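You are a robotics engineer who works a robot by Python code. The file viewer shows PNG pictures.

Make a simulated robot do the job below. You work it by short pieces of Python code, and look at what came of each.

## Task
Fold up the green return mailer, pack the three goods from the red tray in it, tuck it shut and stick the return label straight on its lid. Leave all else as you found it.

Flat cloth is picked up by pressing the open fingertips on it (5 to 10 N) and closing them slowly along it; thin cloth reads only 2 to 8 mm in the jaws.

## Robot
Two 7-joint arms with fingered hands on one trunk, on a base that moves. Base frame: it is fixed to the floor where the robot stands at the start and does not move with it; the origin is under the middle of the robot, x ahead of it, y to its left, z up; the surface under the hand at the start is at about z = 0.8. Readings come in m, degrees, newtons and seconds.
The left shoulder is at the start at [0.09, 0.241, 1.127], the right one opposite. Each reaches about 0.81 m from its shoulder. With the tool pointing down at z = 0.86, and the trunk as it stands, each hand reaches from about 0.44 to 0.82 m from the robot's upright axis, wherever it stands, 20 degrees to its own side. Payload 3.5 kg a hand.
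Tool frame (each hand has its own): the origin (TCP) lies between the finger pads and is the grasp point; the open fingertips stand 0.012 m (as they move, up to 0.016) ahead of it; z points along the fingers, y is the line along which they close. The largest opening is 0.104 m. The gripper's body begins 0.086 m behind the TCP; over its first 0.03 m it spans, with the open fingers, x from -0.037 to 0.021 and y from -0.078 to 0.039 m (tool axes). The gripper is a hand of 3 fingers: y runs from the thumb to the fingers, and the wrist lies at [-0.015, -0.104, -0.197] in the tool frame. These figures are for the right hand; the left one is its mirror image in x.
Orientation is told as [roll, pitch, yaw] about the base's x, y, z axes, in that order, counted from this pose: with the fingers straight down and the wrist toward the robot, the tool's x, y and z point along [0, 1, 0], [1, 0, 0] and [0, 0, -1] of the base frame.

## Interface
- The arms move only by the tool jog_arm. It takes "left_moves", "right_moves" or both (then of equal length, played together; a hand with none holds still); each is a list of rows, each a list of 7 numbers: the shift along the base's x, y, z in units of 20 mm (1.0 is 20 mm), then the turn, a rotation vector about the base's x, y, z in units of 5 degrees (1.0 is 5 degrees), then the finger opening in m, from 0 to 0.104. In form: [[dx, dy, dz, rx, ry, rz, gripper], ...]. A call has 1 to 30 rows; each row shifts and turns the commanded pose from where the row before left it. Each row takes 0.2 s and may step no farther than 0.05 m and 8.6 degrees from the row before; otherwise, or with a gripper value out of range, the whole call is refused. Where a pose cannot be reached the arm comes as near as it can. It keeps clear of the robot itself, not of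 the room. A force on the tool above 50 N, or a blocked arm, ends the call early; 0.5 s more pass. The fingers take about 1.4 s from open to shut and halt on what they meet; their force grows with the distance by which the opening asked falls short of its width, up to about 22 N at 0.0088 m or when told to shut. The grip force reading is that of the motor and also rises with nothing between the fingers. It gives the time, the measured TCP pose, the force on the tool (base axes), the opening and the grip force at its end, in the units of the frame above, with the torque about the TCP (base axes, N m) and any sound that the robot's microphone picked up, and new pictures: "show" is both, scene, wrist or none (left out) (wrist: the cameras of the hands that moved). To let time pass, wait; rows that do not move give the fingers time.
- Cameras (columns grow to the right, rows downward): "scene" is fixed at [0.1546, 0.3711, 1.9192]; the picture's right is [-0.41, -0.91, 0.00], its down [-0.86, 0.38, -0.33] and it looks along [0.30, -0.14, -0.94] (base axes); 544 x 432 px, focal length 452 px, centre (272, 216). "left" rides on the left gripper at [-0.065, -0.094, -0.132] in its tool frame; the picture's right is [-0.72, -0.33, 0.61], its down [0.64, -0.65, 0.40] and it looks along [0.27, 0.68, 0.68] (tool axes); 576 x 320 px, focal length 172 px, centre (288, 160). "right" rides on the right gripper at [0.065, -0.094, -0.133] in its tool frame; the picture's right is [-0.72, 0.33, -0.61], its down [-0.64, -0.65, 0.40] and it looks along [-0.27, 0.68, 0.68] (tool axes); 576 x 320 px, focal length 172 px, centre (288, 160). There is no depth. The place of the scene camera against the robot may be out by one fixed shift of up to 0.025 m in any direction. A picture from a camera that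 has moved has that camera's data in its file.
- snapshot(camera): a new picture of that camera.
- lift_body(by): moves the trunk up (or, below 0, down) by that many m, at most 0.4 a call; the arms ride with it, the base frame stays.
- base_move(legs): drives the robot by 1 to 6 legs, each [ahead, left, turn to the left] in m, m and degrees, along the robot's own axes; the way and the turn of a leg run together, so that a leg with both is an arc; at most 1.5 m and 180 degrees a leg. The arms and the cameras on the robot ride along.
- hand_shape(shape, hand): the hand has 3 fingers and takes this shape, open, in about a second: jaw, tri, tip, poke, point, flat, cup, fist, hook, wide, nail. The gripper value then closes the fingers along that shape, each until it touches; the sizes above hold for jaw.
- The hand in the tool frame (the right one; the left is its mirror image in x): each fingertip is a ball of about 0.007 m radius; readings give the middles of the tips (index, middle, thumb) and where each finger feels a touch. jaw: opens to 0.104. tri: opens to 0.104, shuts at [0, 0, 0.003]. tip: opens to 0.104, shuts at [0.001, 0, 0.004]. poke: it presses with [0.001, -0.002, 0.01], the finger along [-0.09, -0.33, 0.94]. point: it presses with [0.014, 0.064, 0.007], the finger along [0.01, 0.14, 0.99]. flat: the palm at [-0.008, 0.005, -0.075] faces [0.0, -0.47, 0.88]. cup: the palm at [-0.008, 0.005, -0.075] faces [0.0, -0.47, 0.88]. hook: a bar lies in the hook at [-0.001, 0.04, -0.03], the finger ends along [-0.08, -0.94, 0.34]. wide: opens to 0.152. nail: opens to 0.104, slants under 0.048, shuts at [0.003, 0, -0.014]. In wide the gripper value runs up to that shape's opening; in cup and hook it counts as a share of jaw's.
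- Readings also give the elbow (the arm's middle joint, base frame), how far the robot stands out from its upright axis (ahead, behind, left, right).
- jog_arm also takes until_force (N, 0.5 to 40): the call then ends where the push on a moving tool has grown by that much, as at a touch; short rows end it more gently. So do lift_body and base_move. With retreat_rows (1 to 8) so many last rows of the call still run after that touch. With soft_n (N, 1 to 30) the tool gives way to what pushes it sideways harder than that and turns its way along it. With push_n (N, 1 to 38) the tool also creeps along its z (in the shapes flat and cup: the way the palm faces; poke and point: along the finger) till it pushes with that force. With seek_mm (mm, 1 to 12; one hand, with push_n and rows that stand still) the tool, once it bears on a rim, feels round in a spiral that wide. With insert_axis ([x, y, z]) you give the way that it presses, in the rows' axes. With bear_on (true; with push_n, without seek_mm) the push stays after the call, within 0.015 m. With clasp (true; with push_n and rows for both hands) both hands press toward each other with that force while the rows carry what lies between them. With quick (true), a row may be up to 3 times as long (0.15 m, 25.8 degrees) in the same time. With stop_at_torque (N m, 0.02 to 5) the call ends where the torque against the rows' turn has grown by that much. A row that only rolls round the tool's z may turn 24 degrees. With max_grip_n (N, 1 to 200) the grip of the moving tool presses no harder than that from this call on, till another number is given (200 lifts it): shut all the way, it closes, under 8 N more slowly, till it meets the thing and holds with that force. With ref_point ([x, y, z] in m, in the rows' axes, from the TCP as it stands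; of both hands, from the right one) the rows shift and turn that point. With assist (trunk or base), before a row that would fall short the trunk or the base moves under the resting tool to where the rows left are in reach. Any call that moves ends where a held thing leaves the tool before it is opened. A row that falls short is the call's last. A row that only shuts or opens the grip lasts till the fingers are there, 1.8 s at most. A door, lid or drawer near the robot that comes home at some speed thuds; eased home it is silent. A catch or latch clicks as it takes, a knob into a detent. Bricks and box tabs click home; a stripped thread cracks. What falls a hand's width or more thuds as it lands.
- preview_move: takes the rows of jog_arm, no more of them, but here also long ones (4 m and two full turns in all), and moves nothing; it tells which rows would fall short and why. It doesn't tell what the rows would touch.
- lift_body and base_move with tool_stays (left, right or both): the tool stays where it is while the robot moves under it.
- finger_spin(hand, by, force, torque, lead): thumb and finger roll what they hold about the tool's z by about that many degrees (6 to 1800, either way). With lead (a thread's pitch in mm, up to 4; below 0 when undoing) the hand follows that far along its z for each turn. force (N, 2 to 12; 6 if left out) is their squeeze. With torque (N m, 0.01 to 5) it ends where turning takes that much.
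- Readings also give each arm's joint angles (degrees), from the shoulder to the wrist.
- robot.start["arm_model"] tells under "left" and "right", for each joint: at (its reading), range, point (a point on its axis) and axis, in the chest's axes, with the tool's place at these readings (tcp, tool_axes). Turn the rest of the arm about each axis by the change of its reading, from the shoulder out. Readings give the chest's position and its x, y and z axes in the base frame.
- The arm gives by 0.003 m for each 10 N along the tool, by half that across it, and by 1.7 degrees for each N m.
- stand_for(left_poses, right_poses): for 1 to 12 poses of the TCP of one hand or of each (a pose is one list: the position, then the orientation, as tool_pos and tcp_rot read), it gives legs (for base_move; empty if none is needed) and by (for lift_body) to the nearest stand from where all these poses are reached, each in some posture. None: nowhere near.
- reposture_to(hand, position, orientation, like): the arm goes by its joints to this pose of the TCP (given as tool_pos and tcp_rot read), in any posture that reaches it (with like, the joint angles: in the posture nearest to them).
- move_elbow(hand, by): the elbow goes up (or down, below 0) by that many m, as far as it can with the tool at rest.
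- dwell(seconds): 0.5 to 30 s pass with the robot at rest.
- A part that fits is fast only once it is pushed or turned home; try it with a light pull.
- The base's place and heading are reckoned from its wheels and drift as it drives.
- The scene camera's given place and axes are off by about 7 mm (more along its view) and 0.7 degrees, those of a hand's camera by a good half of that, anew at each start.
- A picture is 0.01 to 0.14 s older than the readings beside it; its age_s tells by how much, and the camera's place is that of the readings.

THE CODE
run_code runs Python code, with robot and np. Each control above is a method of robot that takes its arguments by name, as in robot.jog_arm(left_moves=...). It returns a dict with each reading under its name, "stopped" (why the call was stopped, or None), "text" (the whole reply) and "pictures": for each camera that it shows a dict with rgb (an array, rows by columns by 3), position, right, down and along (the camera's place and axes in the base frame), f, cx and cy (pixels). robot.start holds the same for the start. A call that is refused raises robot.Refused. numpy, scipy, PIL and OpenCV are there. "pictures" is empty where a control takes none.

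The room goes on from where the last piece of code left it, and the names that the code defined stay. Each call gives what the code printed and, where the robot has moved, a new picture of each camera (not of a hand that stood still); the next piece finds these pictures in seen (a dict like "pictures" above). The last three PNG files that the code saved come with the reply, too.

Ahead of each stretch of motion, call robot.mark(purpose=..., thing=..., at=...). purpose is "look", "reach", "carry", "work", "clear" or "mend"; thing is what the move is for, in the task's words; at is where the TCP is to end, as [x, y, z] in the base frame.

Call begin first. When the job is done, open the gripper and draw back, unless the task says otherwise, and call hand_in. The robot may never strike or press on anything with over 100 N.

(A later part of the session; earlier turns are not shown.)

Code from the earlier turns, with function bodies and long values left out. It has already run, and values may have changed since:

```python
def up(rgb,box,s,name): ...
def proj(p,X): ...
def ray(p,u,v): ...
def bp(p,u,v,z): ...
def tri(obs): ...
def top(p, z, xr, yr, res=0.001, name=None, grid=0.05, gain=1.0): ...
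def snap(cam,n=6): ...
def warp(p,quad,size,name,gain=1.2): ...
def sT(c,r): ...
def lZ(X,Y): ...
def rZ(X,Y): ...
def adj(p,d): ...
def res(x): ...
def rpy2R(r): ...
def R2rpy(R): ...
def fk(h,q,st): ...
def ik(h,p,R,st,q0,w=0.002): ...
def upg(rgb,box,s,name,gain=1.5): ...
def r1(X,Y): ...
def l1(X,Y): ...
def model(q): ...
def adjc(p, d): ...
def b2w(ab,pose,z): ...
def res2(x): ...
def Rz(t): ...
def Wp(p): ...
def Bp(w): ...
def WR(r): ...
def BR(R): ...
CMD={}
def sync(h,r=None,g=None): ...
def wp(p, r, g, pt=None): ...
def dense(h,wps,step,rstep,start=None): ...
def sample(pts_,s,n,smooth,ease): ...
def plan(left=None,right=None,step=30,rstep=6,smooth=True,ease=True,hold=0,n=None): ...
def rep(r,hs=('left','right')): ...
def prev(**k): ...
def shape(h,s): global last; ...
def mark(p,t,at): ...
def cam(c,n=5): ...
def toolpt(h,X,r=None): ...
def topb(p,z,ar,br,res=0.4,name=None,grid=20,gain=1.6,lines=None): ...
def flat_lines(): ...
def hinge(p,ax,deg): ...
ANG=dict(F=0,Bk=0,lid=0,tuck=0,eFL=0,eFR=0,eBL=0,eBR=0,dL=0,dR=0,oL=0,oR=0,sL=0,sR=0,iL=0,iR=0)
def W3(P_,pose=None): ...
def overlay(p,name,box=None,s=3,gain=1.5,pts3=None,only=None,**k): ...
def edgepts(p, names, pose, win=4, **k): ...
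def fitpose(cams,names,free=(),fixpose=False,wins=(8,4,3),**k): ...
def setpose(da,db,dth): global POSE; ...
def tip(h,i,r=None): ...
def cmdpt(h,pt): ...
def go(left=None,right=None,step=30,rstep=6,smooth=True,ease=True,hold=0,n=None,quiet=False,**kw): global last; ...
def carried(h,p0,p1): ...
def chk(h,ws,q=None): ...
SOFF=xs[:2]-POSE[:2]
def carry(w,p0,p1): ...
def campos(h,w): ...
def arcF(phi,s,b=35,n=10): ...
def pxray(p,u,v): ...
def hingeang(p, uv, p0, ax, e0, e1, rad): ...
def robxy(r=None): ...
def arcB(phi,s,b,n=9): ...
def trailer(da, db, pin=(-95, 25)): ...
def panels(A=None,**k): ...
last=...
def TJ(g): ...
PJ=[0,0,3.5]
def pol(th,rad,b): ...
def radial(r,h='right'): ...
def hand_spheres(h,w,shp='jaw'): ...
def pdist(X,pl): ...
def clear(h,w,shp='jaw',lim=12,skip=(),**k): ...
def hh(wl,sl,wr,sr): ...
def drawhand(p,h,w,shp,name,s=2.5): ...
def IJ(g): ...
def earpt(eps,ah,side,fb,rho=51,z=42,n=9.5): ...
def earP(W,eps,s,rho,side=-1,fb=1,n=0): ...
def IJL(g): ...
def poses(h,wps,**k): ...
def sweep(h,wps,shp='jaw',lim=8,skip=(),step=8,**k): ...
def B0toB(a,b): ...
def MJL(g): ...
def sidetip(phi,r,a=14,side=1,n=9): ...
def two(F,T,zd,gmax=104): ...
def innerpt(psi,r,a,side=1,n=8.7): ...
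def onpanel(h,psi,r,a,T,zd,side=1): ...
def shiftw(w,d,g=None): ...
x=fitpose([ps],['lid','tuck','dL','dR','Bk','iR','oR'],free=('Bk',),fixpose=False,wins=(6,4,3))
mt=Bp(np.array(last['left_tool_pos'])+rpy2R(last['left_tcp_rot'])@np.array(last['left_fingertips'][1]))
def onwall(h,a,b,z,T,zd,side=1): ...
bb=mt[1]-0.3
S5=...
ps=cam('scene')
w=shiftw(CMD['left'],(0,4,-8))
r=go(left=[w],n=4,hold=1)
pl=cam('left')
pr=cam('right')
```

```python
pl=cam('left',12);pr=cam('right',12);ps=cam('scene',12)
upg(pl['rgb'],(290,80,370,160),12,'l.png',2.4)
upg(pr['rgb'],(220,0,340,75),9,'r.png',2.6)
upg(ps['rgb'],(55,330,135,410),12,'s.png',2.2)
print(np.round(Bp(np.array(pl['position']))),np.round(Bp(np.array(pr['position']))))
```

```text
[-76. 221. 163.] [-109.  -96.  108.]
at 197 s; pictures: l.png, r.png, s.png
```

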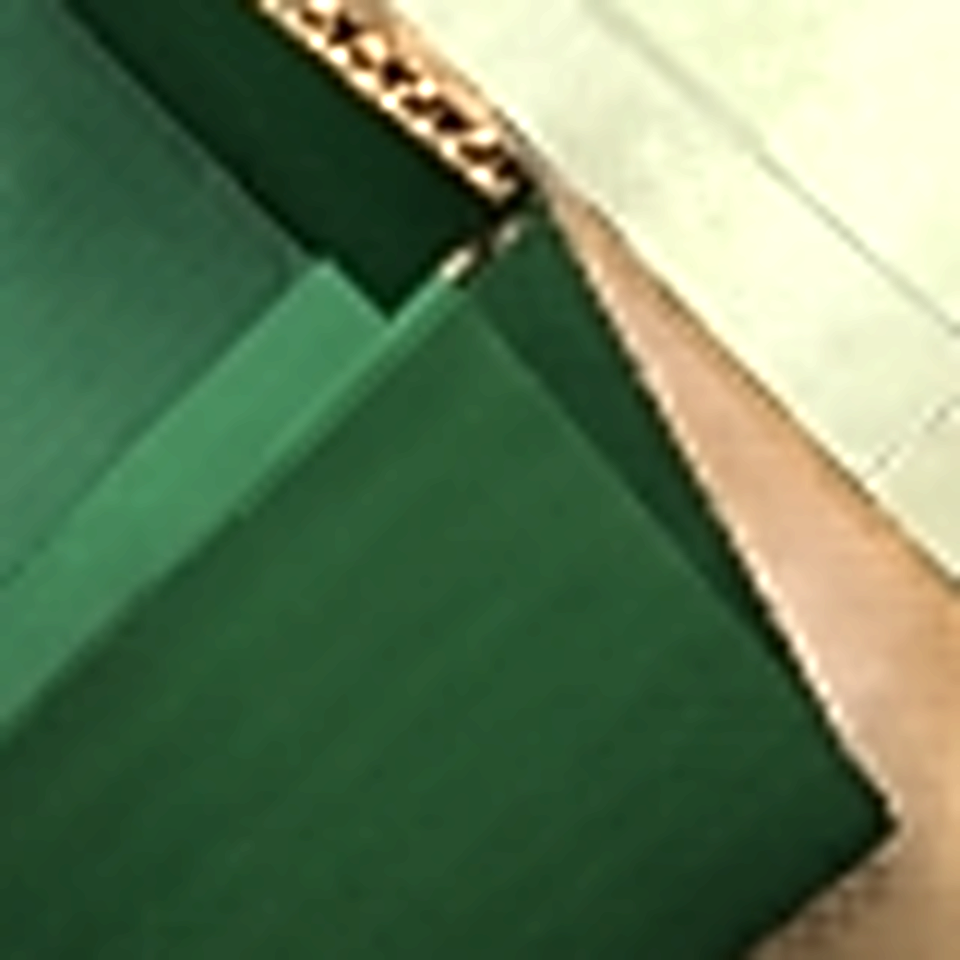

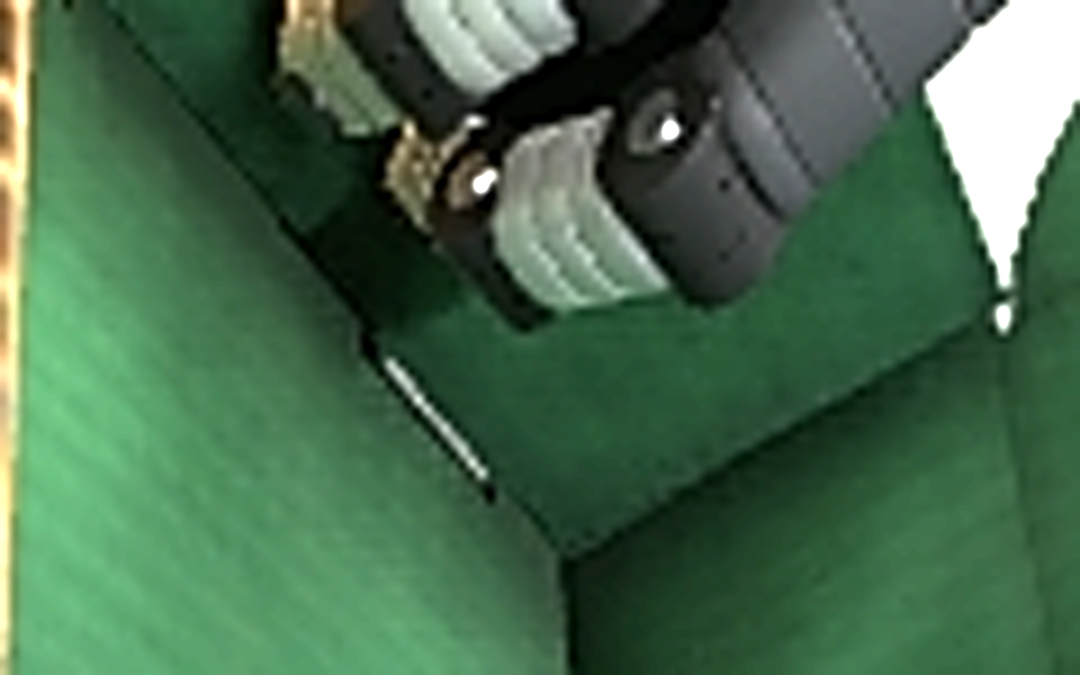

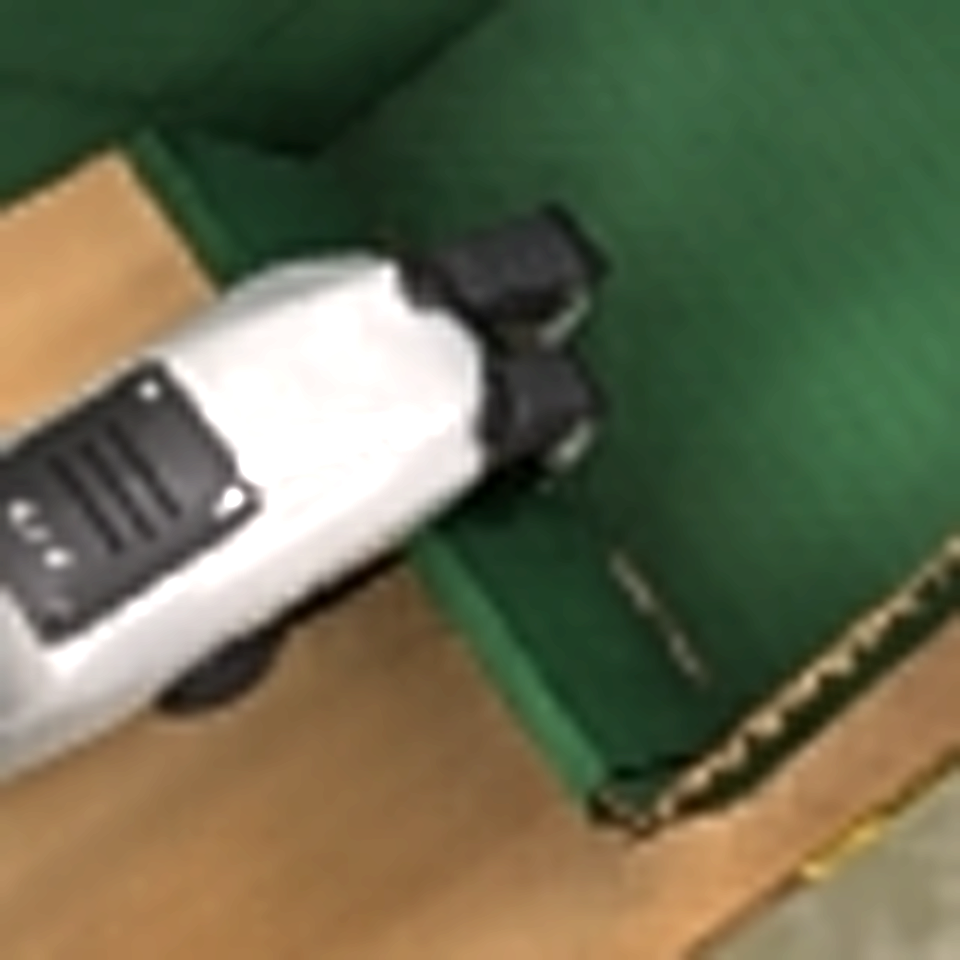

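```python
w1=wp((6,120.5,29),[28,0,-90],0,[0,0,3.5]);w2=wp((6,120.5,14),[28,0,-90],0,[0,0,3.5])
chk('left',[w1,w2]);print(clear('left',w1,lim=15),clear('left',w2,lim=15))
mark('work','press the top of the left double wall down',w2)
r=go(left=[w1],step=8,rstep=5,max_grip_n=7,quiet=None)
r=go(left=[w2],step=3,until_force=22)
pl=cam('left');pr=cam('right')
upg(pr['rgb'],(190,0,390,120),5,'r.png',2.2);upg(pl['rgb'],(150,60,450,300),3.5,'l.png',2.2)
```

```text
left [  4. 121.  32.] [ 28.   0. -90.] q [ 77.  51. -83. 116.  60. -42. -25.] err 0.0 elbow [-201.  473.  243.] wrist [-75. 225. 213.]
left [  4. 121.  17.] [ 28.   0. -90.] q [ 75.  51. -83. 114.  58. -40. -26.] err 0.0 elbow [-202.  472.  236.] wrist [-75. 225. 198.]
{'eFL': (-1, 23), 'eBL': (-4, 32), 'oL': (-3, 23), 'sL': (8, 16), 'iL': (-8, 22)} {'base': (1, 23), 'eFL': (-1, 23), 'eBL': (-4, 32), 'oL': (-3, 23), 'sL': (-1, 14), 'iL': (-9, 22), 'table': (4, 23)}
t 198.7 stopped: None
  left tcp [1.000e-01 1.222e+02 3.150e+01] rot [ 27.8   0.4 -89.7] F [-0.7  0.2  0.9] T [-0.03 -0.01  0.02] w 0.0126 gf 6.9 cmd-err [ 4.2 -1.7  0.6]
     tips [[-2.5, 110.1, 25.0], [11.0, 106.7, 33.9], [-1.7, 130.2, 29.3]] elbow [-193.  476.  259.] q [83.0, 51.9, -90.6, 116.5, 58.8, -38.6, -21.1]
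  > left_touch: [[-0.0066, 0.0072, 0.0041], -, [-0.0017, -0.0025, 0.0009]]
  > right_still pressing with: 22
  > right_touch: [[0.0082, 0.0013, 0.0072], [-0.011, -0.0017, 0.0022], [-0.0006, -0.007, 0.0043]]
  > left joints allow a turn about the tool's z of: [220.0, -170.0]
t 200.0 stopped: None
  left tcp [  3.4 123.   21.5] rot [ 28.2   0.1 -89.7] F [-1.5  2.4  4.8] T [-0.03  0.03  0.03] w 0.0137 gf 7.3 cmd-err [ 0.9 -2.5 -4.4]
     tips [[0.8, 110.9, 15.0], [14.3, 107.5, 24.1], [5.4, 131.4, 20.9]] elbow [-194.  475.  256.] q [81.5, 51.6, -90.7, 115.4, 57.2, -37.2, -21.2]
  right tcp [ 31.4 -83.8  15.9] rot [-19.4  -4.1  52.4] F [ 2.  -0.6 23.2] T [ 0.07  0.04 -0.06] w 0.0024 gf 9.9 cmd-err [-3.7  1.8 -0.8]
     tips [[29.1, -79.5, 11.7], [42.4, -87.6, 18.0], [27.0, -93.3, 13.0]] elbow [-228. -384.  216.] q [74.9, 36.6, -81.3, 105.9, 38.9, -52.5, 15.4]
  > left_touch: [[-0.006, 0.0074, 0.0045], -, [-0.0004, -0.0025, 0.0012]]
  > right_still pressing with: 22
  > right_touch: [[0.008, 0.0016, 0.008], [-0.0115, -0.0012, 0.0021], [-0.0009, -0.0056, 0.004]]
  > left joints allow a turn about the tool's z of: [220.0, -170.0]
at 200 s; pictures: scene, left, r.png, l.png
```

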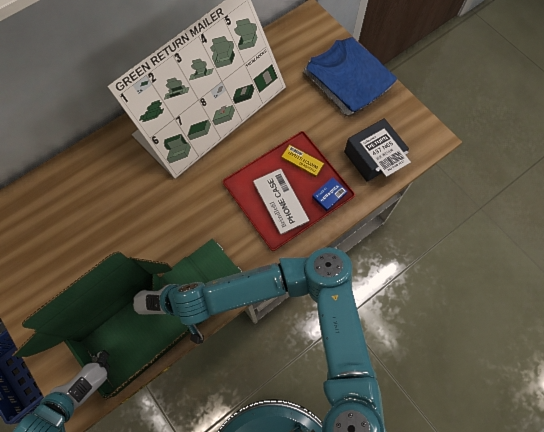

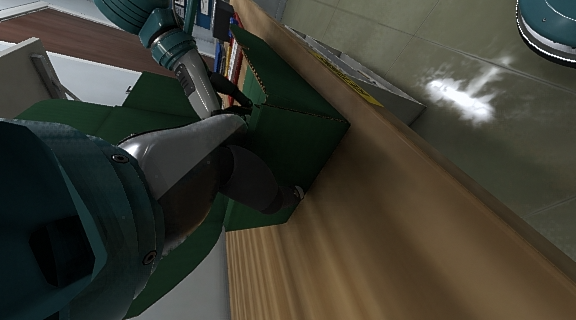

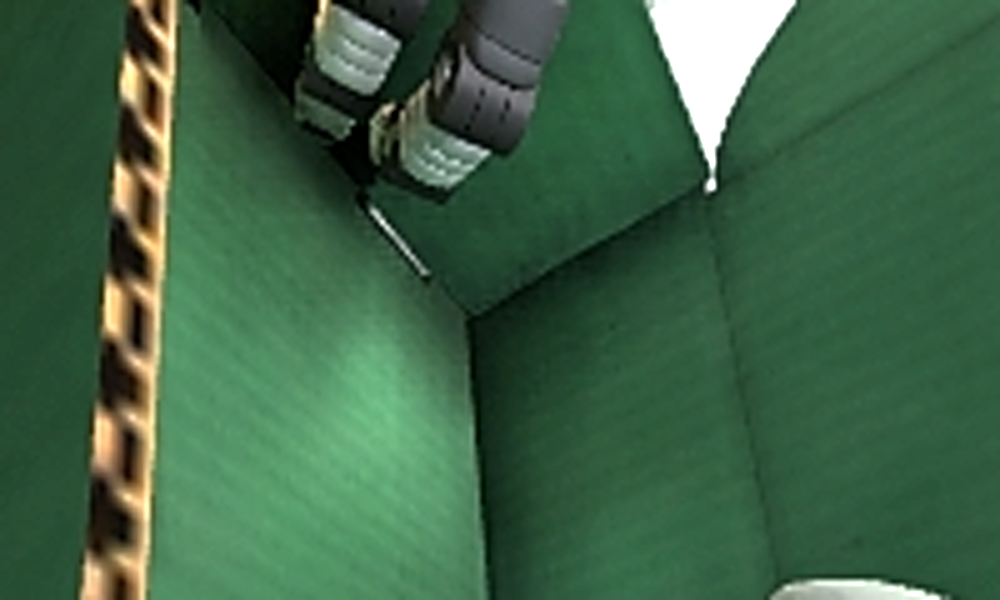

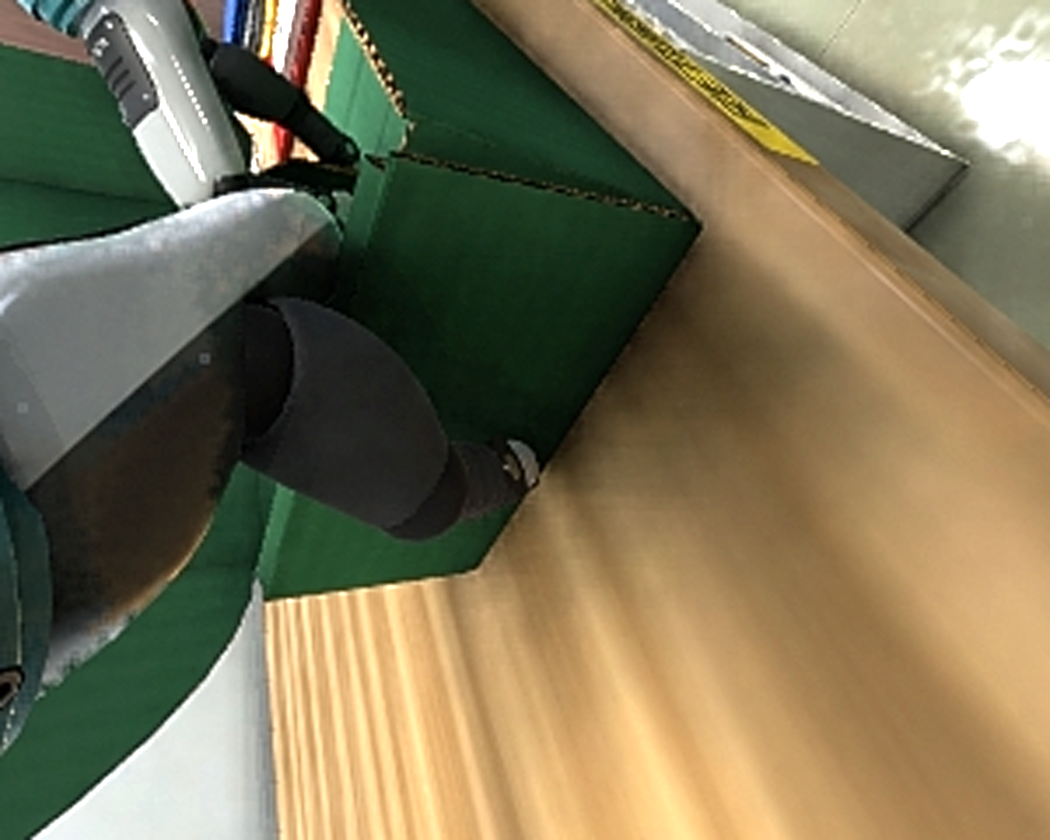

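```python
w0=wp((6,120.5,21),[29,0,-90],22,[0,0,3.5]);w1=wp((24,120.5,31),[38,0,-90],22,[0,0,3.5]);w2=wp((24,120.5,15),[38,0,-90],22,[0,0,3.5])
chk('left',[w1,w2]);print(clear('left',w1,lim=15,F=83),clear('left',w2,lim=15,F=83))
mark('work','press the top of the left double wall down',w2)
r=go(left=[w0],n=1,quiet=True)
r=go(left=[w1],step=9,rstep=5,quiet=None)
pl=cam('left');pr=cam('right')
upg(pr['rgb'],(190,0,390,120),5,'r.png',2.2);upg(pl['rgb'],(150,60,450,300),3.5,'l.png',2.2)
```

```text
left [ 22. 120.  34.] [ 38.   0. -90.] q [ 77.  52. -87. 117.  43. -36. -17.] err 0.0 elbow [-203.  476.  244.] wrist [-88. 225. 198.]
left [ 22. 120.  18.] [ 38.   0. -90.] q [ 75.  51. -88. 116.  40. -35. -17.] err 0.0 elbow [-204.  474.  236.] wrist [-88. 225. 182.]
{'eFL': (9, 13), 'eBL': (7, 23), 'oL': (6, 13), 'sL': (3, 14), 'iL': (-3, 23)} {'base': (1, 23), 'eFL': (-7, 13), 'eBL': (7, 23), 'oL': (-10, 13), 'sL': (-10, 13), 'iL': (-8, 13), 'table': (4, 23)}
t 201.9 stopped: None
  left tcp [ 19.8 122.5  33. ] rot [ 37.8   0.  -89.9] F [-1.  -1.4 -0.4] T [ 0.02  0.03 -0.02] w 0.0185 gf 0.1 cmd-err [ 2.  -2.   0.8]
     tips [[18.1, 106.2, 26.2], [30.6, 106.1, 36.8], [20.9, 134.8, 31.2]] elbow [-204.  477.  245.] q [77.8, 52.7, -87.8, 118.1, 42.4, -36.4, -16.3]
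  > left_touch: [[-0.0054, 0.0104, 0.004], [0.0108, 0.0097, 0.0029], -]
  > right_still pressing with: 22
  > right_touch: [[0.0081, 0.0006, 0.0084], [-0.011, -0.0017, 0.0018], [-0.0015, -0.0057, 0.0043]]
  > left joints allow a turn about the tool's z of: [230.0, -160.0]
at 202 s; pictures: scene, left, r.png, l.png
```

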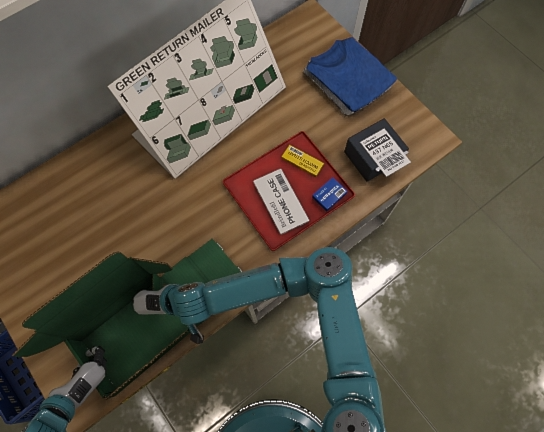

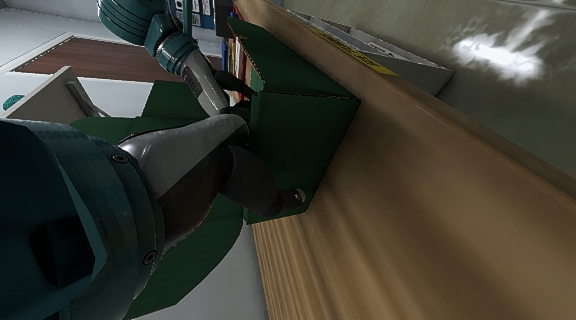

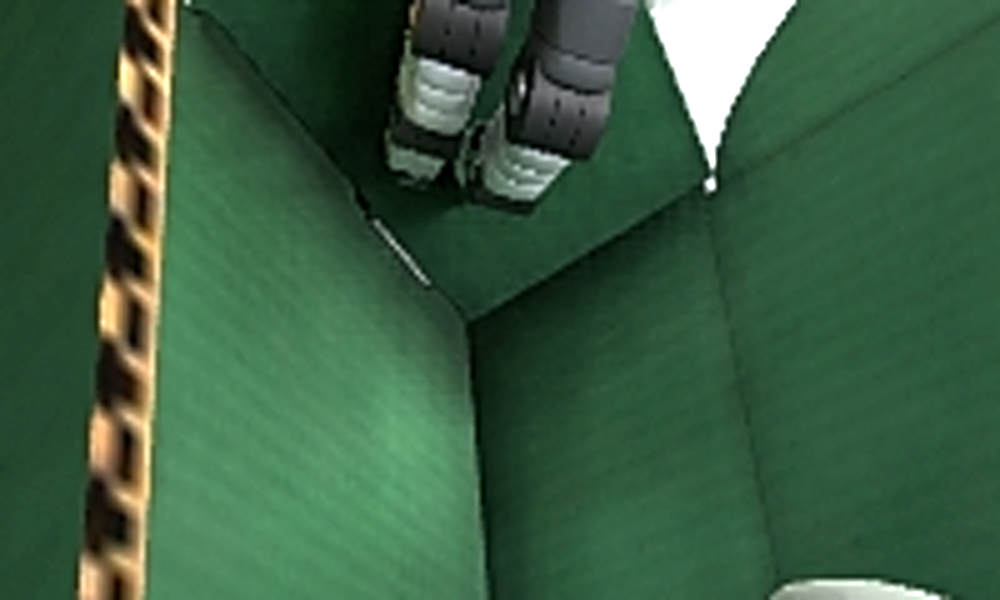

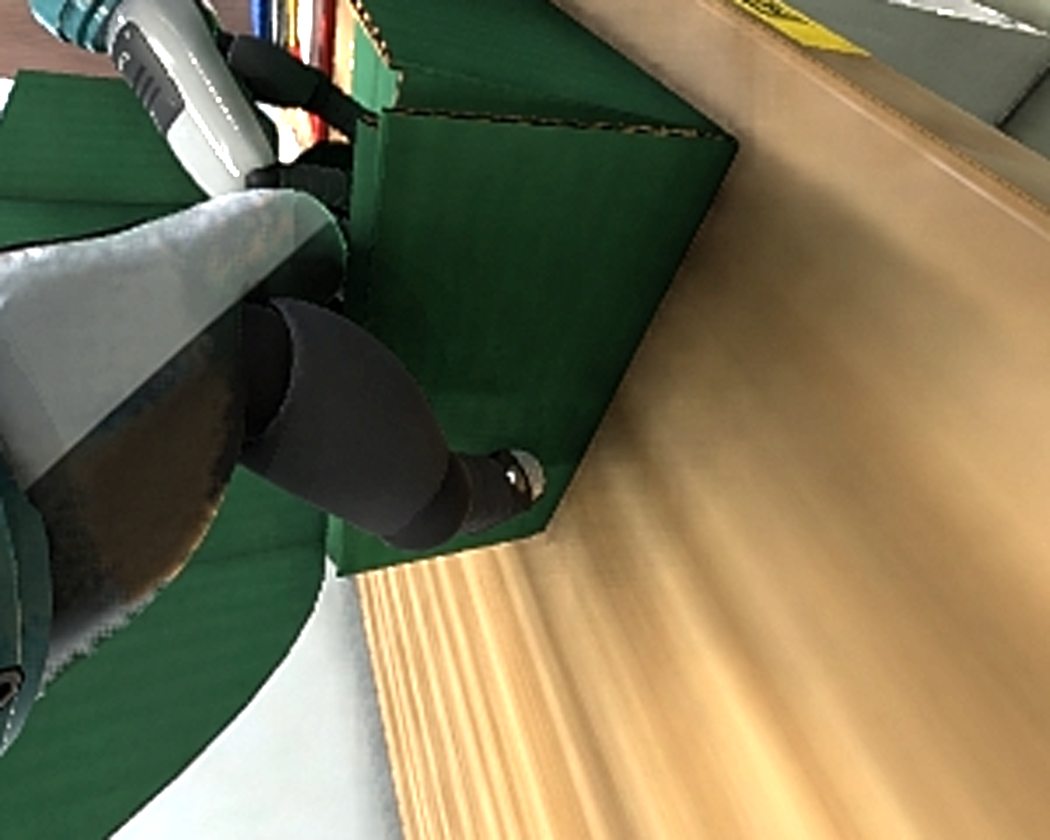

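```python
w1=wp((24,120.5,29),[38,0,-90],0,[0,0,3.5]);w2=wp((24,120.5,12),[38,0,-90],0,[0,0,3.5])
mark('work','press the top of the left double wall down',w2)
r=go(left=[w1],n=1,max_grip_n=9,quiet=None)
r=go(left=[w2],step=3,until_force=24)
pl=cam('left');pr=cam('right')
upg(pr['rgb'],(190,0,390,120),5,'r.png',2.2);upg(pl['rgb'],(150,60,450,300),3.5,'l.png',2.2)
```

```text
t 202.6 stopped: None
  left tcp [ 20.  123.2  31.6] rot [ 37.8  -0.1 -89.6] F [-0.4 -0.6  0.4] T [-0.01  0.03  0.02] w 0.0142 gf 0.2 cmd-err [ 1.9 -2.7  0.2]
     tips [[17.7, 105.8, 25.2], [30.7, 105.4, 35.1], [21.6, 134.0, 29.4]] elbow [-203.  476.  245.] q [77.5, 52.6, -87.8, 117.8, 42.0, -36.1, -16.3]
  > left_touch: [[-0.0059, 0.0108, 0.0035], -, -]
  > right_still pressing with: 22
  > right_touch: [[0.0077, 0.0008, 0.0082], [-0.0119, -0.0026, 0.0022], [-0.0013, -0.0057, 0.0036]]
  > left joints allow a turn about the tool's z of: [230.0, -160.0]
t 204.2 stopped: None
  left tcp [ 19.7 124.   23.9] rot [ 37.4  -0.4 -89.5] F [-0.5  3.1 17.6] T [0.06 0.65 0.12] w 0.0133 gf 9.0 cmd-err [ 2.1 -3.5 -9.1]
     tips [[17.3, 111.0, 18.4], [30.0, 109.9, 28.1], [22.4, 132.1, 23.8]] elbow [-203.  475.  239.] q [76.2, 52.2, -87.8, 116.7, 41.2, -35.2, -16.2]
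  right tcp [ 31.3 -83.9  15.9] rot [-19.5  -4.2  52.4] F [ 1.8 -0.5 23.4] T [ 0.11  0.05 -0.07] w 0.0024 gf 10.0 cmd-err [-3.6  1.8 -0.8]
     tips [[29.0, -79.6, 11.7], [42.3, -87.6, 18.1], [26.8, -93.3, 13.0]] elbow [-228. -384.  216.] q [74.9, 36.5, -81.3, 105.8, 38.8, -52.4, 15.3]
  > left_touch: [[-0.0058, 0.0078, 0.0028], [0.0114, 0.0084, 0.0033], [0.0008, -0.0017, 0.0021]]
  > right_still pressing with: 22
  > right_touch: [[0.0073, 0.0007, 0.0077], [-0.011, -0.0017, 0.0017], [-0.0007, -0.0052, 0.0042]]
  > left joints allow a turn about the tool's z of: [230.0, -150.0]
at 204 s; pictures: scene, left, r.png, l.png
```

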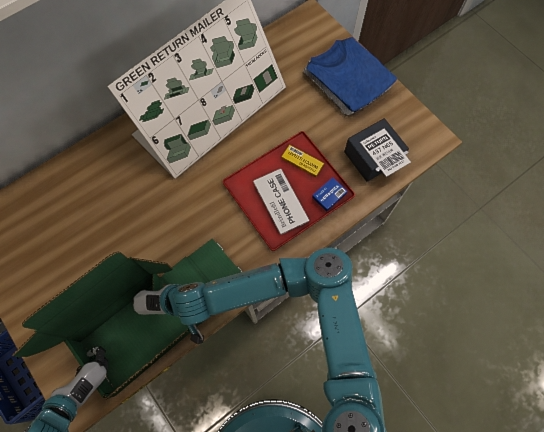

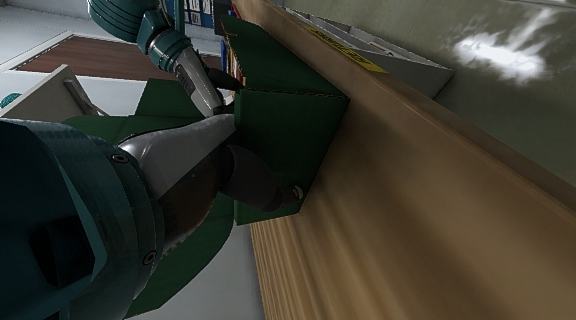

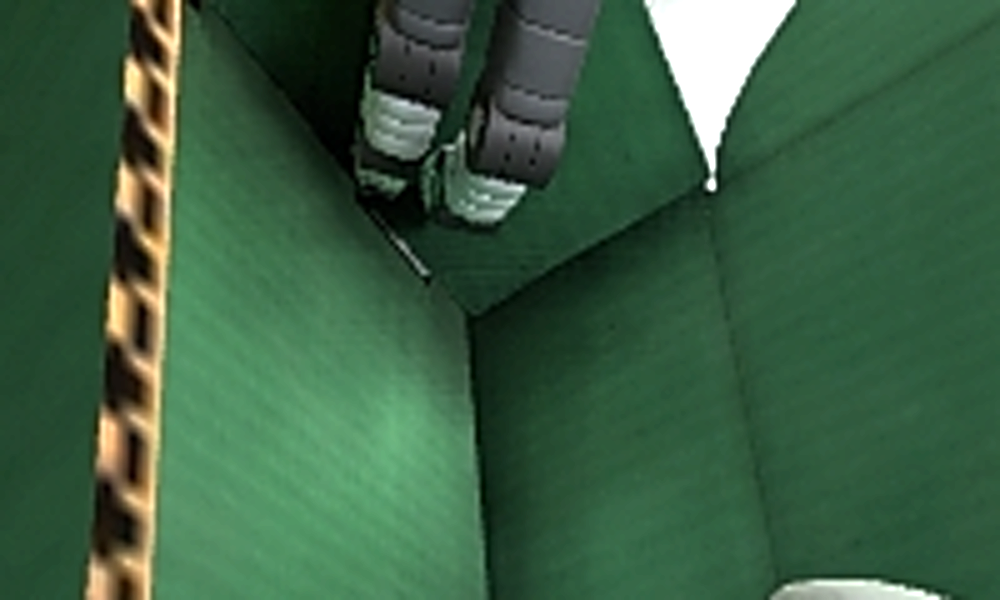

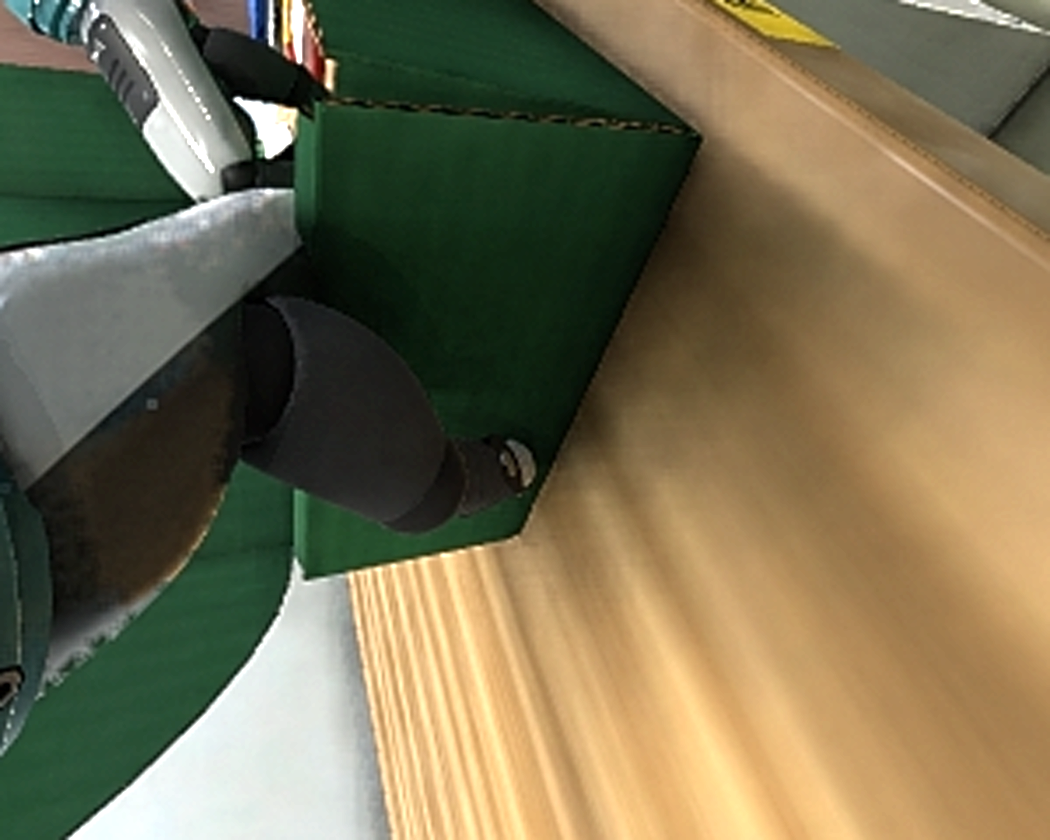

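```python
w2=wp((24,121.5,8),[38,-6,-90],0,[0,0,3.5])
mark('work','press the top of the left double wall down',w2)
r=go(left=[w2],n=4,until_force=16)
pl=cam('left');pr=cam('right')
upg(pr['rgb'],(190,0,390,120),5,'r.png',2.2);upg(pl['rgb'],(150,60,450,300),3.5,'l.png',2.2)
print(np.round(Bp(np.array(pl['position']))))
```

```text
t 205.4 stopped: None
  left tcp [ 19.8 121.3  23.8] rot [ 36.7  -5.4 -88.5] F [-1.1 -5.7 22.3] T [0.82 1.03 0.85] w 0.0129 gf 9.0 cmd-err [  2.    0.5 -13.1]
     tips [[16.2, 108.3, 20.3], [30.4, 107.7, 29.1], [23.0, 129.9, 22.9]] elbow [-211.  481.  234.] q [73.5, 53.7, -86.3, 116.2, 40.4, -30.0, -14.2]
  right tcp [ 31.3 -84.6  16.7] rot [-19.4  -4.2  52.4] F [ 1.8  0.4 21.9] T [ 0.15  0.03 -0.05] w 0.0023 gf 10.0 cmd-err [-3.7  2.6 -1.6]
     tips [[29.1, -80.4, 12.5], [42.4, -88.4, 18.8], [26.7, -93.6, 13.0]] elbow [-228. -384.  216.] q [74.9, 36.5, -81.3, 105.8, 38.9, -52.3, 15.4]
  > left_touch: [[-0.0058, 0.0058, 0.0015], -, [0.0018, -0.0037, 0.0019]]
  > right_still pressing with: 22
  > right_touch: [[0.008, 0.0027, 0.008], [-0.0114, -0.0017, 0.0028], [-0.0012, -0.0055, 0.003]]
  > left joints allow a turn about the tool's z of: [230.0, -120.0]
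[-118.  224.   82.]
at 205 s; pictures: scene, left, r.png, l.png
```

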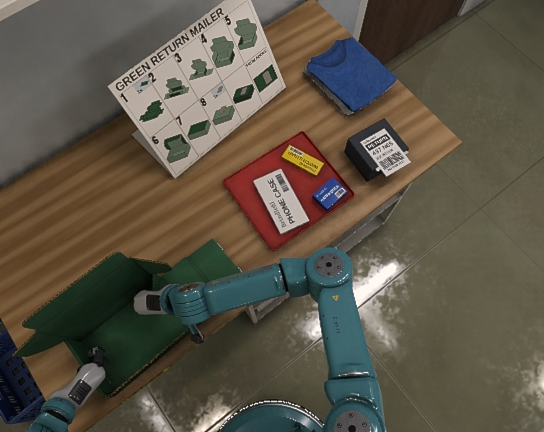

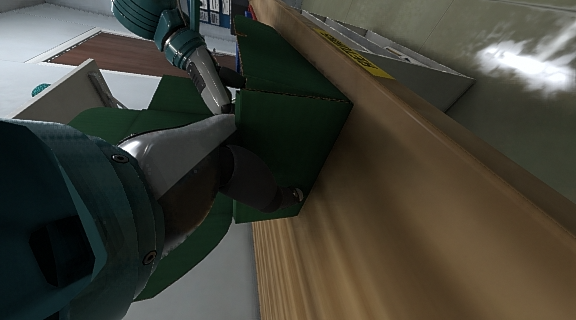

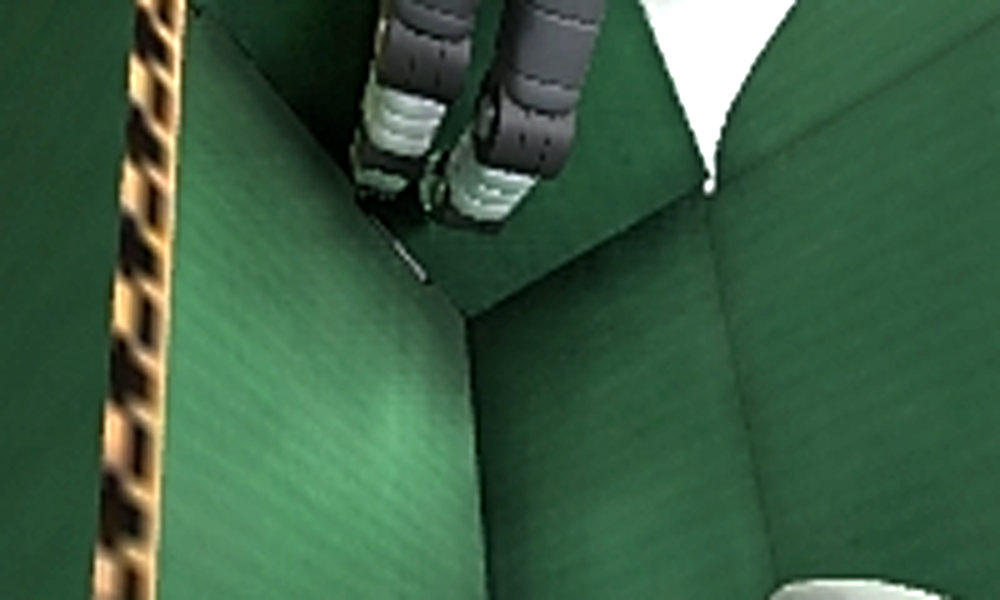

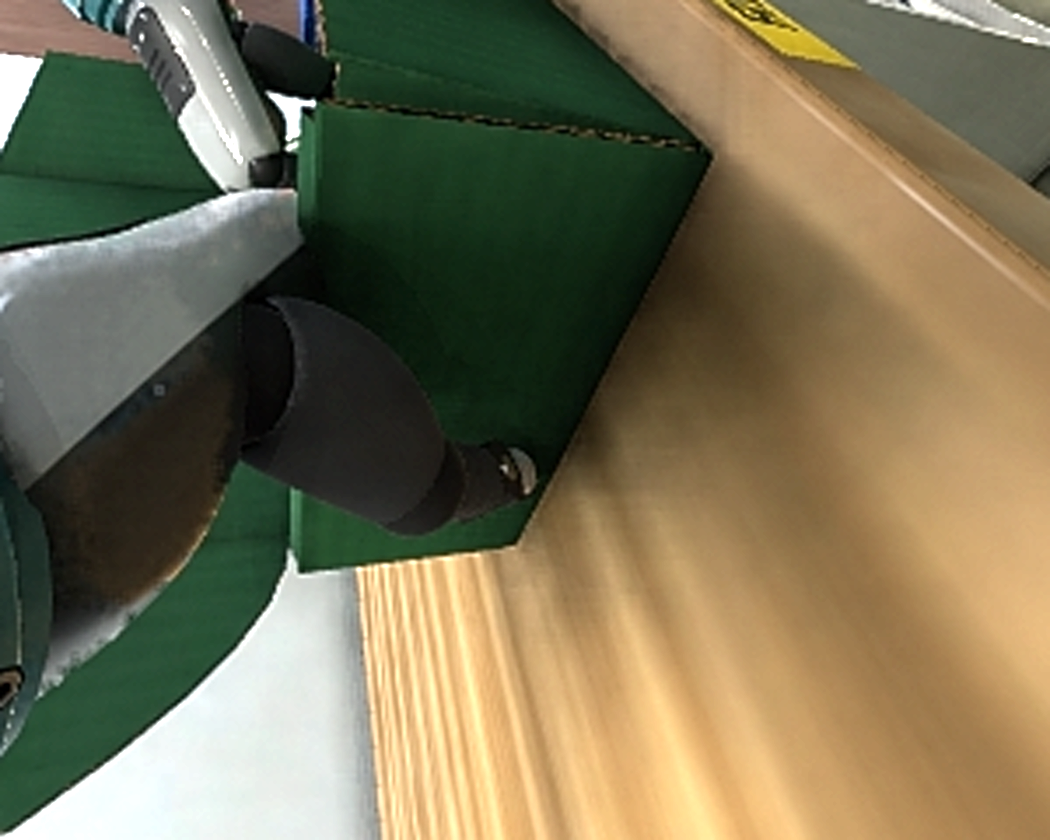

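```python
wl=wp((24,121,15),[38,-1,-90],0,[0,0,3.5])
mark('work','press the top of the left double wall down',wl)
r=go(left=[wl],n=3,quiet=None)
sync('right',last,0.0)
p0=Bp(CMD['right'][0]);print(p0)
R0=[wp(p0+[0,0,3],[-19.5,-4,52.4],24)]
R1=[wp((27,-90,55),[-19,-4,52],28),wp((0,-82,104),[-14,-6,45],36),wp((-70,-42,108),[-4,-8,16],40),wp((-80,-36,85),[-2,-8,8],38),wp((-78,-36,58),[-2,-6,6],34)]
chk('right',R1);print(sweep('right',R0+R1,F=85,skip=('eBR',)),[hh(CMD['left'],'jaw',w,'jaw') for w in R1])
prev(right=R0+R1,step=25,rstep=6)
```

```text
t 206.4 stopped: None
  left tcp [ 20.3 122.9  23. ] rot [ 37.2  -0.8 -89.4] F [-0.7 -0.4  9.7] T [0.16 0.45 0.22] w 0.0126 gf 9.2 cmd-err [ 1.6 -1.8 -5.2]
     tips [[17.1, 109.6, 18.0], [30.8, 108.0, 27.0], [22.4, 130.2, 21.0]] elbow [-202.  478.  243.] q [77.6, 52.5, -89.3, 116.9, 41.3, -34.4, -15.0]
  > left_touch: [[-0.0054, 0.0075, 0.0017], [0.0107, 0.0078, 0.0027], [0.0008, -0.0014, 0.0019]]
  > right_still pressing with: 22
  > right_touch: [[0.008, 0.0006, 0.0081], [-0.0107, -0.0022, 0.0021], [-0.0007, -0.0068, 0.0042]]
  > left joints allow a turn about the tool's z of: [230.0, -150.0]
[ 31.5053355  -84.48197219  16.7       ]
right [ 27. -90.  55.] [-19.  -4.  52.] q [ 79.  39. -79. 110.  44. -57.  15.] err 0.0 elbow [-228. -392.  235.] wrist [ -85. -152.  239.]
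right [  0. -82. 104.] [-14.  -6.  45.] q [ 82.  40. -75. 119.  47. -66.  27.] err 0.0 elbow [-227. -398.  250.] wrist [-111. -146.  287.]
right [-70. -42. 108.] [-4. -8. 16.] q [ 75.  29. -73. 132.  30. -97.  66.] err 0.0 elbow [-207. -348.  212.] wrist [-196.  -79.  289.]
right [-80. -36.  85.] [-2. -8.  8.] q [  72.   25.  -76.  132.   23. -102.   75.] err 0.0 elbow [-208. -332.  191.] wrist [-209.  -62.  266.]
right [-78. -36.  58.] [-2. -6.  6.] q [  69.   25.  -78.  129.   22. -101.   76.] err 0.0 elbow [-214. -329.  180.] wrist [-201.  -57.  244.]
{'base': (2, 43, [32.0, -84.0, 17.0]), 'table': (5, 43, [32.0, -84.0, 17.0])} [131, 132, 111, 106, 102]
13 rows: every row is in reach
right fingertips at the last pose, as now bent (base frame): [[0.328, 0.567, 0.84], [0.336, 0.552, 0.842], [0.32, 0.555, 0.839]]
at 206 s; pictures: scene, left
```

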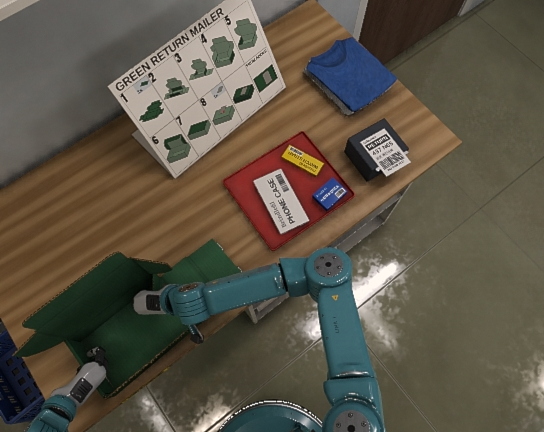

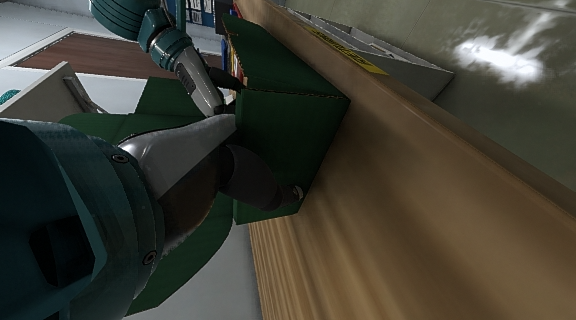

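```python
mark('reach','front wall of the mailer',R1[-1])
r=go(right=[wp(p0+[0,0,14],[-19.5,-4,52.4],26)],n=3,quiet=None)
sync('right',last,0.026)
r=go(right=R1,step=25,rstep=6)
pl=cam('left');pr=cam('right');ps=cam('scene')
overlay(pr,'ovr.png',s=2,gain=1.8,F=85);overlay(ps,'ov.png',box=(20,230,260,432),s=4,F=85)
```

```text
t 208.2 stopped: None
  right tcp [ 30.  -87.4  18. ] rot [-19.3  -2.9  52.6] F [-1.  -1.   2.5] T [-0.04  0.07  0.01] w 0.0324 gf 0.0 cmd-err [ 1.5  2.9 12.7]
     tips [[40.2, -67.2, 13.3], [51.8, -78.2, 18.6], [14.2, -108.1, 13.5]] elbow [-227. -381.  216.] q [75.6, 36.8, -81.3, 106.4, 40.3, -53.9, 14.4]
  > left_touch: [[-0.0051, 0.0079, 0.0015], [0.0106, 0.0075, 0.0026], [0.0024, -0.0014, 0.0021]]
  > right_touch: [[0.0092, 0.0224, 0.0122], -, [0.0024, -0.0285, 0.0096]]
  > right joints allow a turn about the tool's z of: [130.0, -180.0]
t 211.8 stopped: None
  left tcp [ 20.3 122.4  22.6] rot [ 37.   -0.8 -89.5] F [-3.  -0.1 10.4] T [0.1  0.58 0.19] w 0.0114 gf 9.7 cmd-err [ 1.5 -1.3 -4.8]
     tips [[17.1, 109.1, 17.6], [30.7, 108.2, 27.1], [23.7, 129.1, 22.9]] elbow [-202.  478.  243.] q [77.5, 52.5, -89.3, 116.9, 41.4, -34.3, -15.1]
  right tcp [-77.7 -34.7  57.2] rot [-1.8 -6.2  5.8] F [-1.3  0.   0.3] T [0.01 0.02 0.02] w 0.0348 gf 0.0 cmd-err [-0.3 -1.3  0.8]
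     tips [[-54.0, -26.3, 56.0], [-52.4, -43.9, 56.7], [-101.1, -38.0, 51.6]] elbow [-214. -331.  181.] q [69.4, 25.1, -78.7, 129.1, 21.1, -100.5, 76.5]
  > left_touch: [[-0.0057, 0.0085, 0.0024], [0.0101, 0.0083, 0.0028], [0.0028, -0.0013, 0.0018]]
  > right joints allow a turn about the tool's z of: [20.0, -250.0]
at 212 s; pictures: scene, right, ovr.png, ov.png
```

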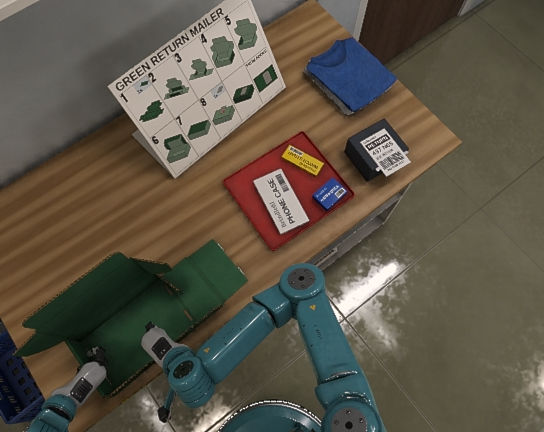

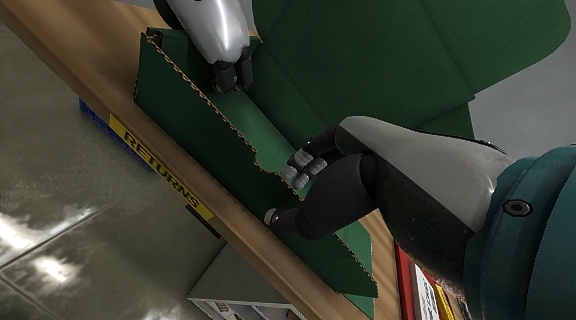

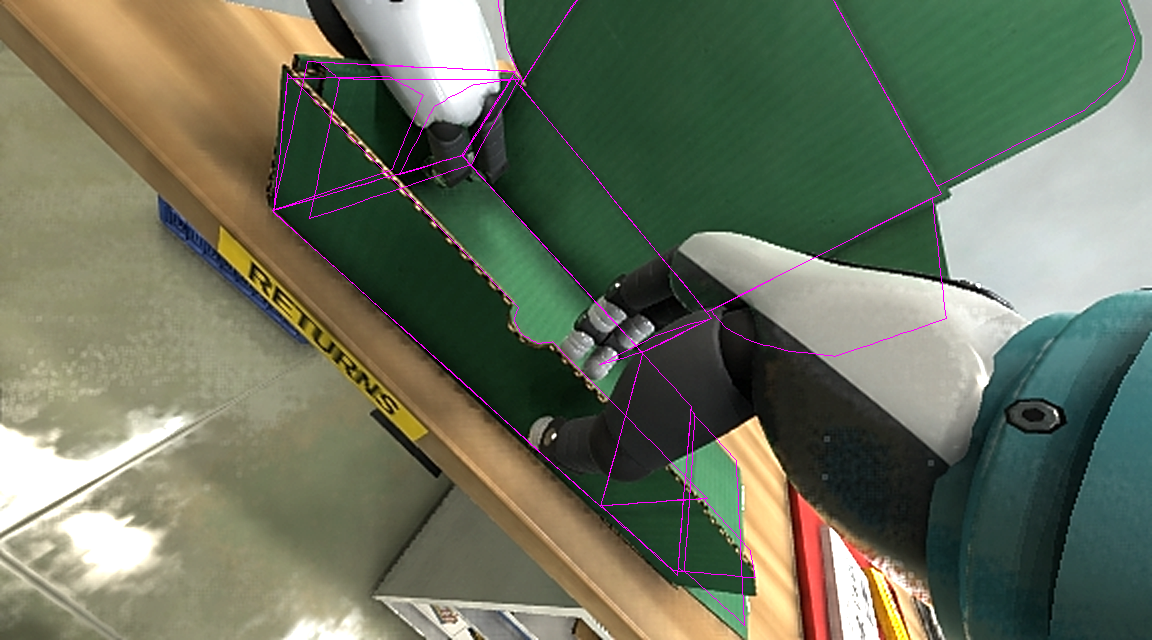

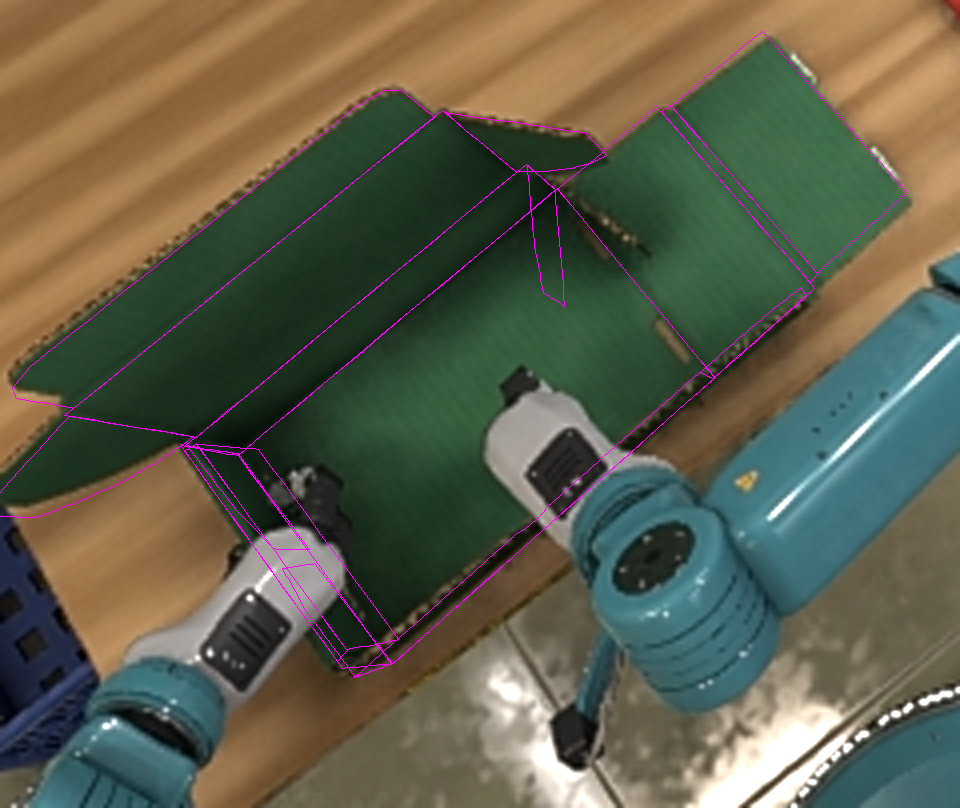

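```python
w=wp((-77.5,-36,56),[-2,-4,3],0,PJ)
mark('work','stand the front wall upright',w)
r=go(right=[w],n=1,hold=1,max_grip_n=14)
wl=wp((23,121.5,7),[38,-1,-90],0,[0,0,3.5])
mark('work','press the top of the left double wall down',wl)
r=go(left=[wl],n=4,until_force=18)
pl=cam('left');pr=cam('right');ps=cam('scene')
overlay(pr,'ovr.png',s=2,gain=1.8,F=90);upg(pl['rgb'],(150,60,450,300),3.5,'l.png',2.2);upg(ps['rgb'],(55,330,135,410),12,'s.png',2.2)
```

```text
t 212.7 stopped: None
  left tcp [ 20.3 122.4  22.6] rot [ 37.   -0.8 -89.5] F [-1.9 -0.1 10.9] T [0.13 0.58 0.23] w 0.0114 gf 8.5 cmd-err [ 1.5 -1.3 -4.8]
     tips [[17.1, 109.1, 17.6], [30.7, 108.2, 27.1], [23.7, 129.1, 22.9]] elbow [-202.  478.  243.] q [77.5, 52.5, -89.3, 116.9, 41.4, -34.2, -15.1]
  right tcp [-77.8 -35.   58.4] rot [-1.7 -4.   3. ] F [-0.5 -0.2  0.3] T [ 0.01 -0.01 -0.03] w 0.0192 gf 0.1 cmd-err [ 0.1 -0.9  1.1]
     tips [[-62.6, -29.0, 55.4], [-62.3, -44.9, 55.9], [-96.5, -35.9, 54.3]] elbow [-209. -322.  179.] q [69.4, 23.4, -77.2, 127.6, 23.3, -103.6, 77.8]
  > left_touch: [[-0.0057, 0.0077, 0.0027], [0.0107, 0.0084, 0.0032], [0.002, -0.0022, 0.0022]]
  > right_touch: [-, -, [-0.0007, -0.0111, 0.0033]]
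  > right joints allow a turn about the tool's z of: [80.0, -250.0]
t 214.2 stopped: None
  left tcp [ 18.7 123.5  21.7] rot [ 36.6  -1.  -89.4] F [ 1.5  2.1 23.6] T [0.16 1.07 0.22] w 0.0108 gf 9.0 cmd-err [  2.1  -2.  -11.9]
     tips [[15.3, 111.8, 15.6], [29.1, 109.4, 26.2], [22.1, 130.3, 21.9]] elbow [-202.  478.  243.] q [77.4, 52.4, -89.4, 116.5, 41.8, -33.9, -15.2]
  right tcp [-79.7 -35.7  56.6] rot [-1.7 -4.   3. ] F [-2.8  0.1  0.5] T [-0.03  0.05  0.01] w 0.0032 gf 13.6 cmd-err [ 2.  -0.2  2.9]
     tips [[-79.1, -31.7, 53.7], [-78.8, -47.0, 54.2], [-92.4, -36.3, 53.8]] elbow [-208. -322.  181.] q [69.4, 23.4, -77.3, 127.7, 23.3, -103.6, 77.9]
  > left_touch: [[-0.0065, 0.0064, 0.003], [0.0116, 0.0083, 0.0025], [0.0036, -0.0017, 0.0018]]
  > right_touch: [[0.006, -0.0043, 0.002], [-0.0107, -0.005, 0.0034], [0.0, -0.0073, 0.0011]]
  > left joints allow a turn about the tool's z of: [160.0, -140.0]
at 214 s; pictures: scene, right, ovr.png, l.png, s.png
```

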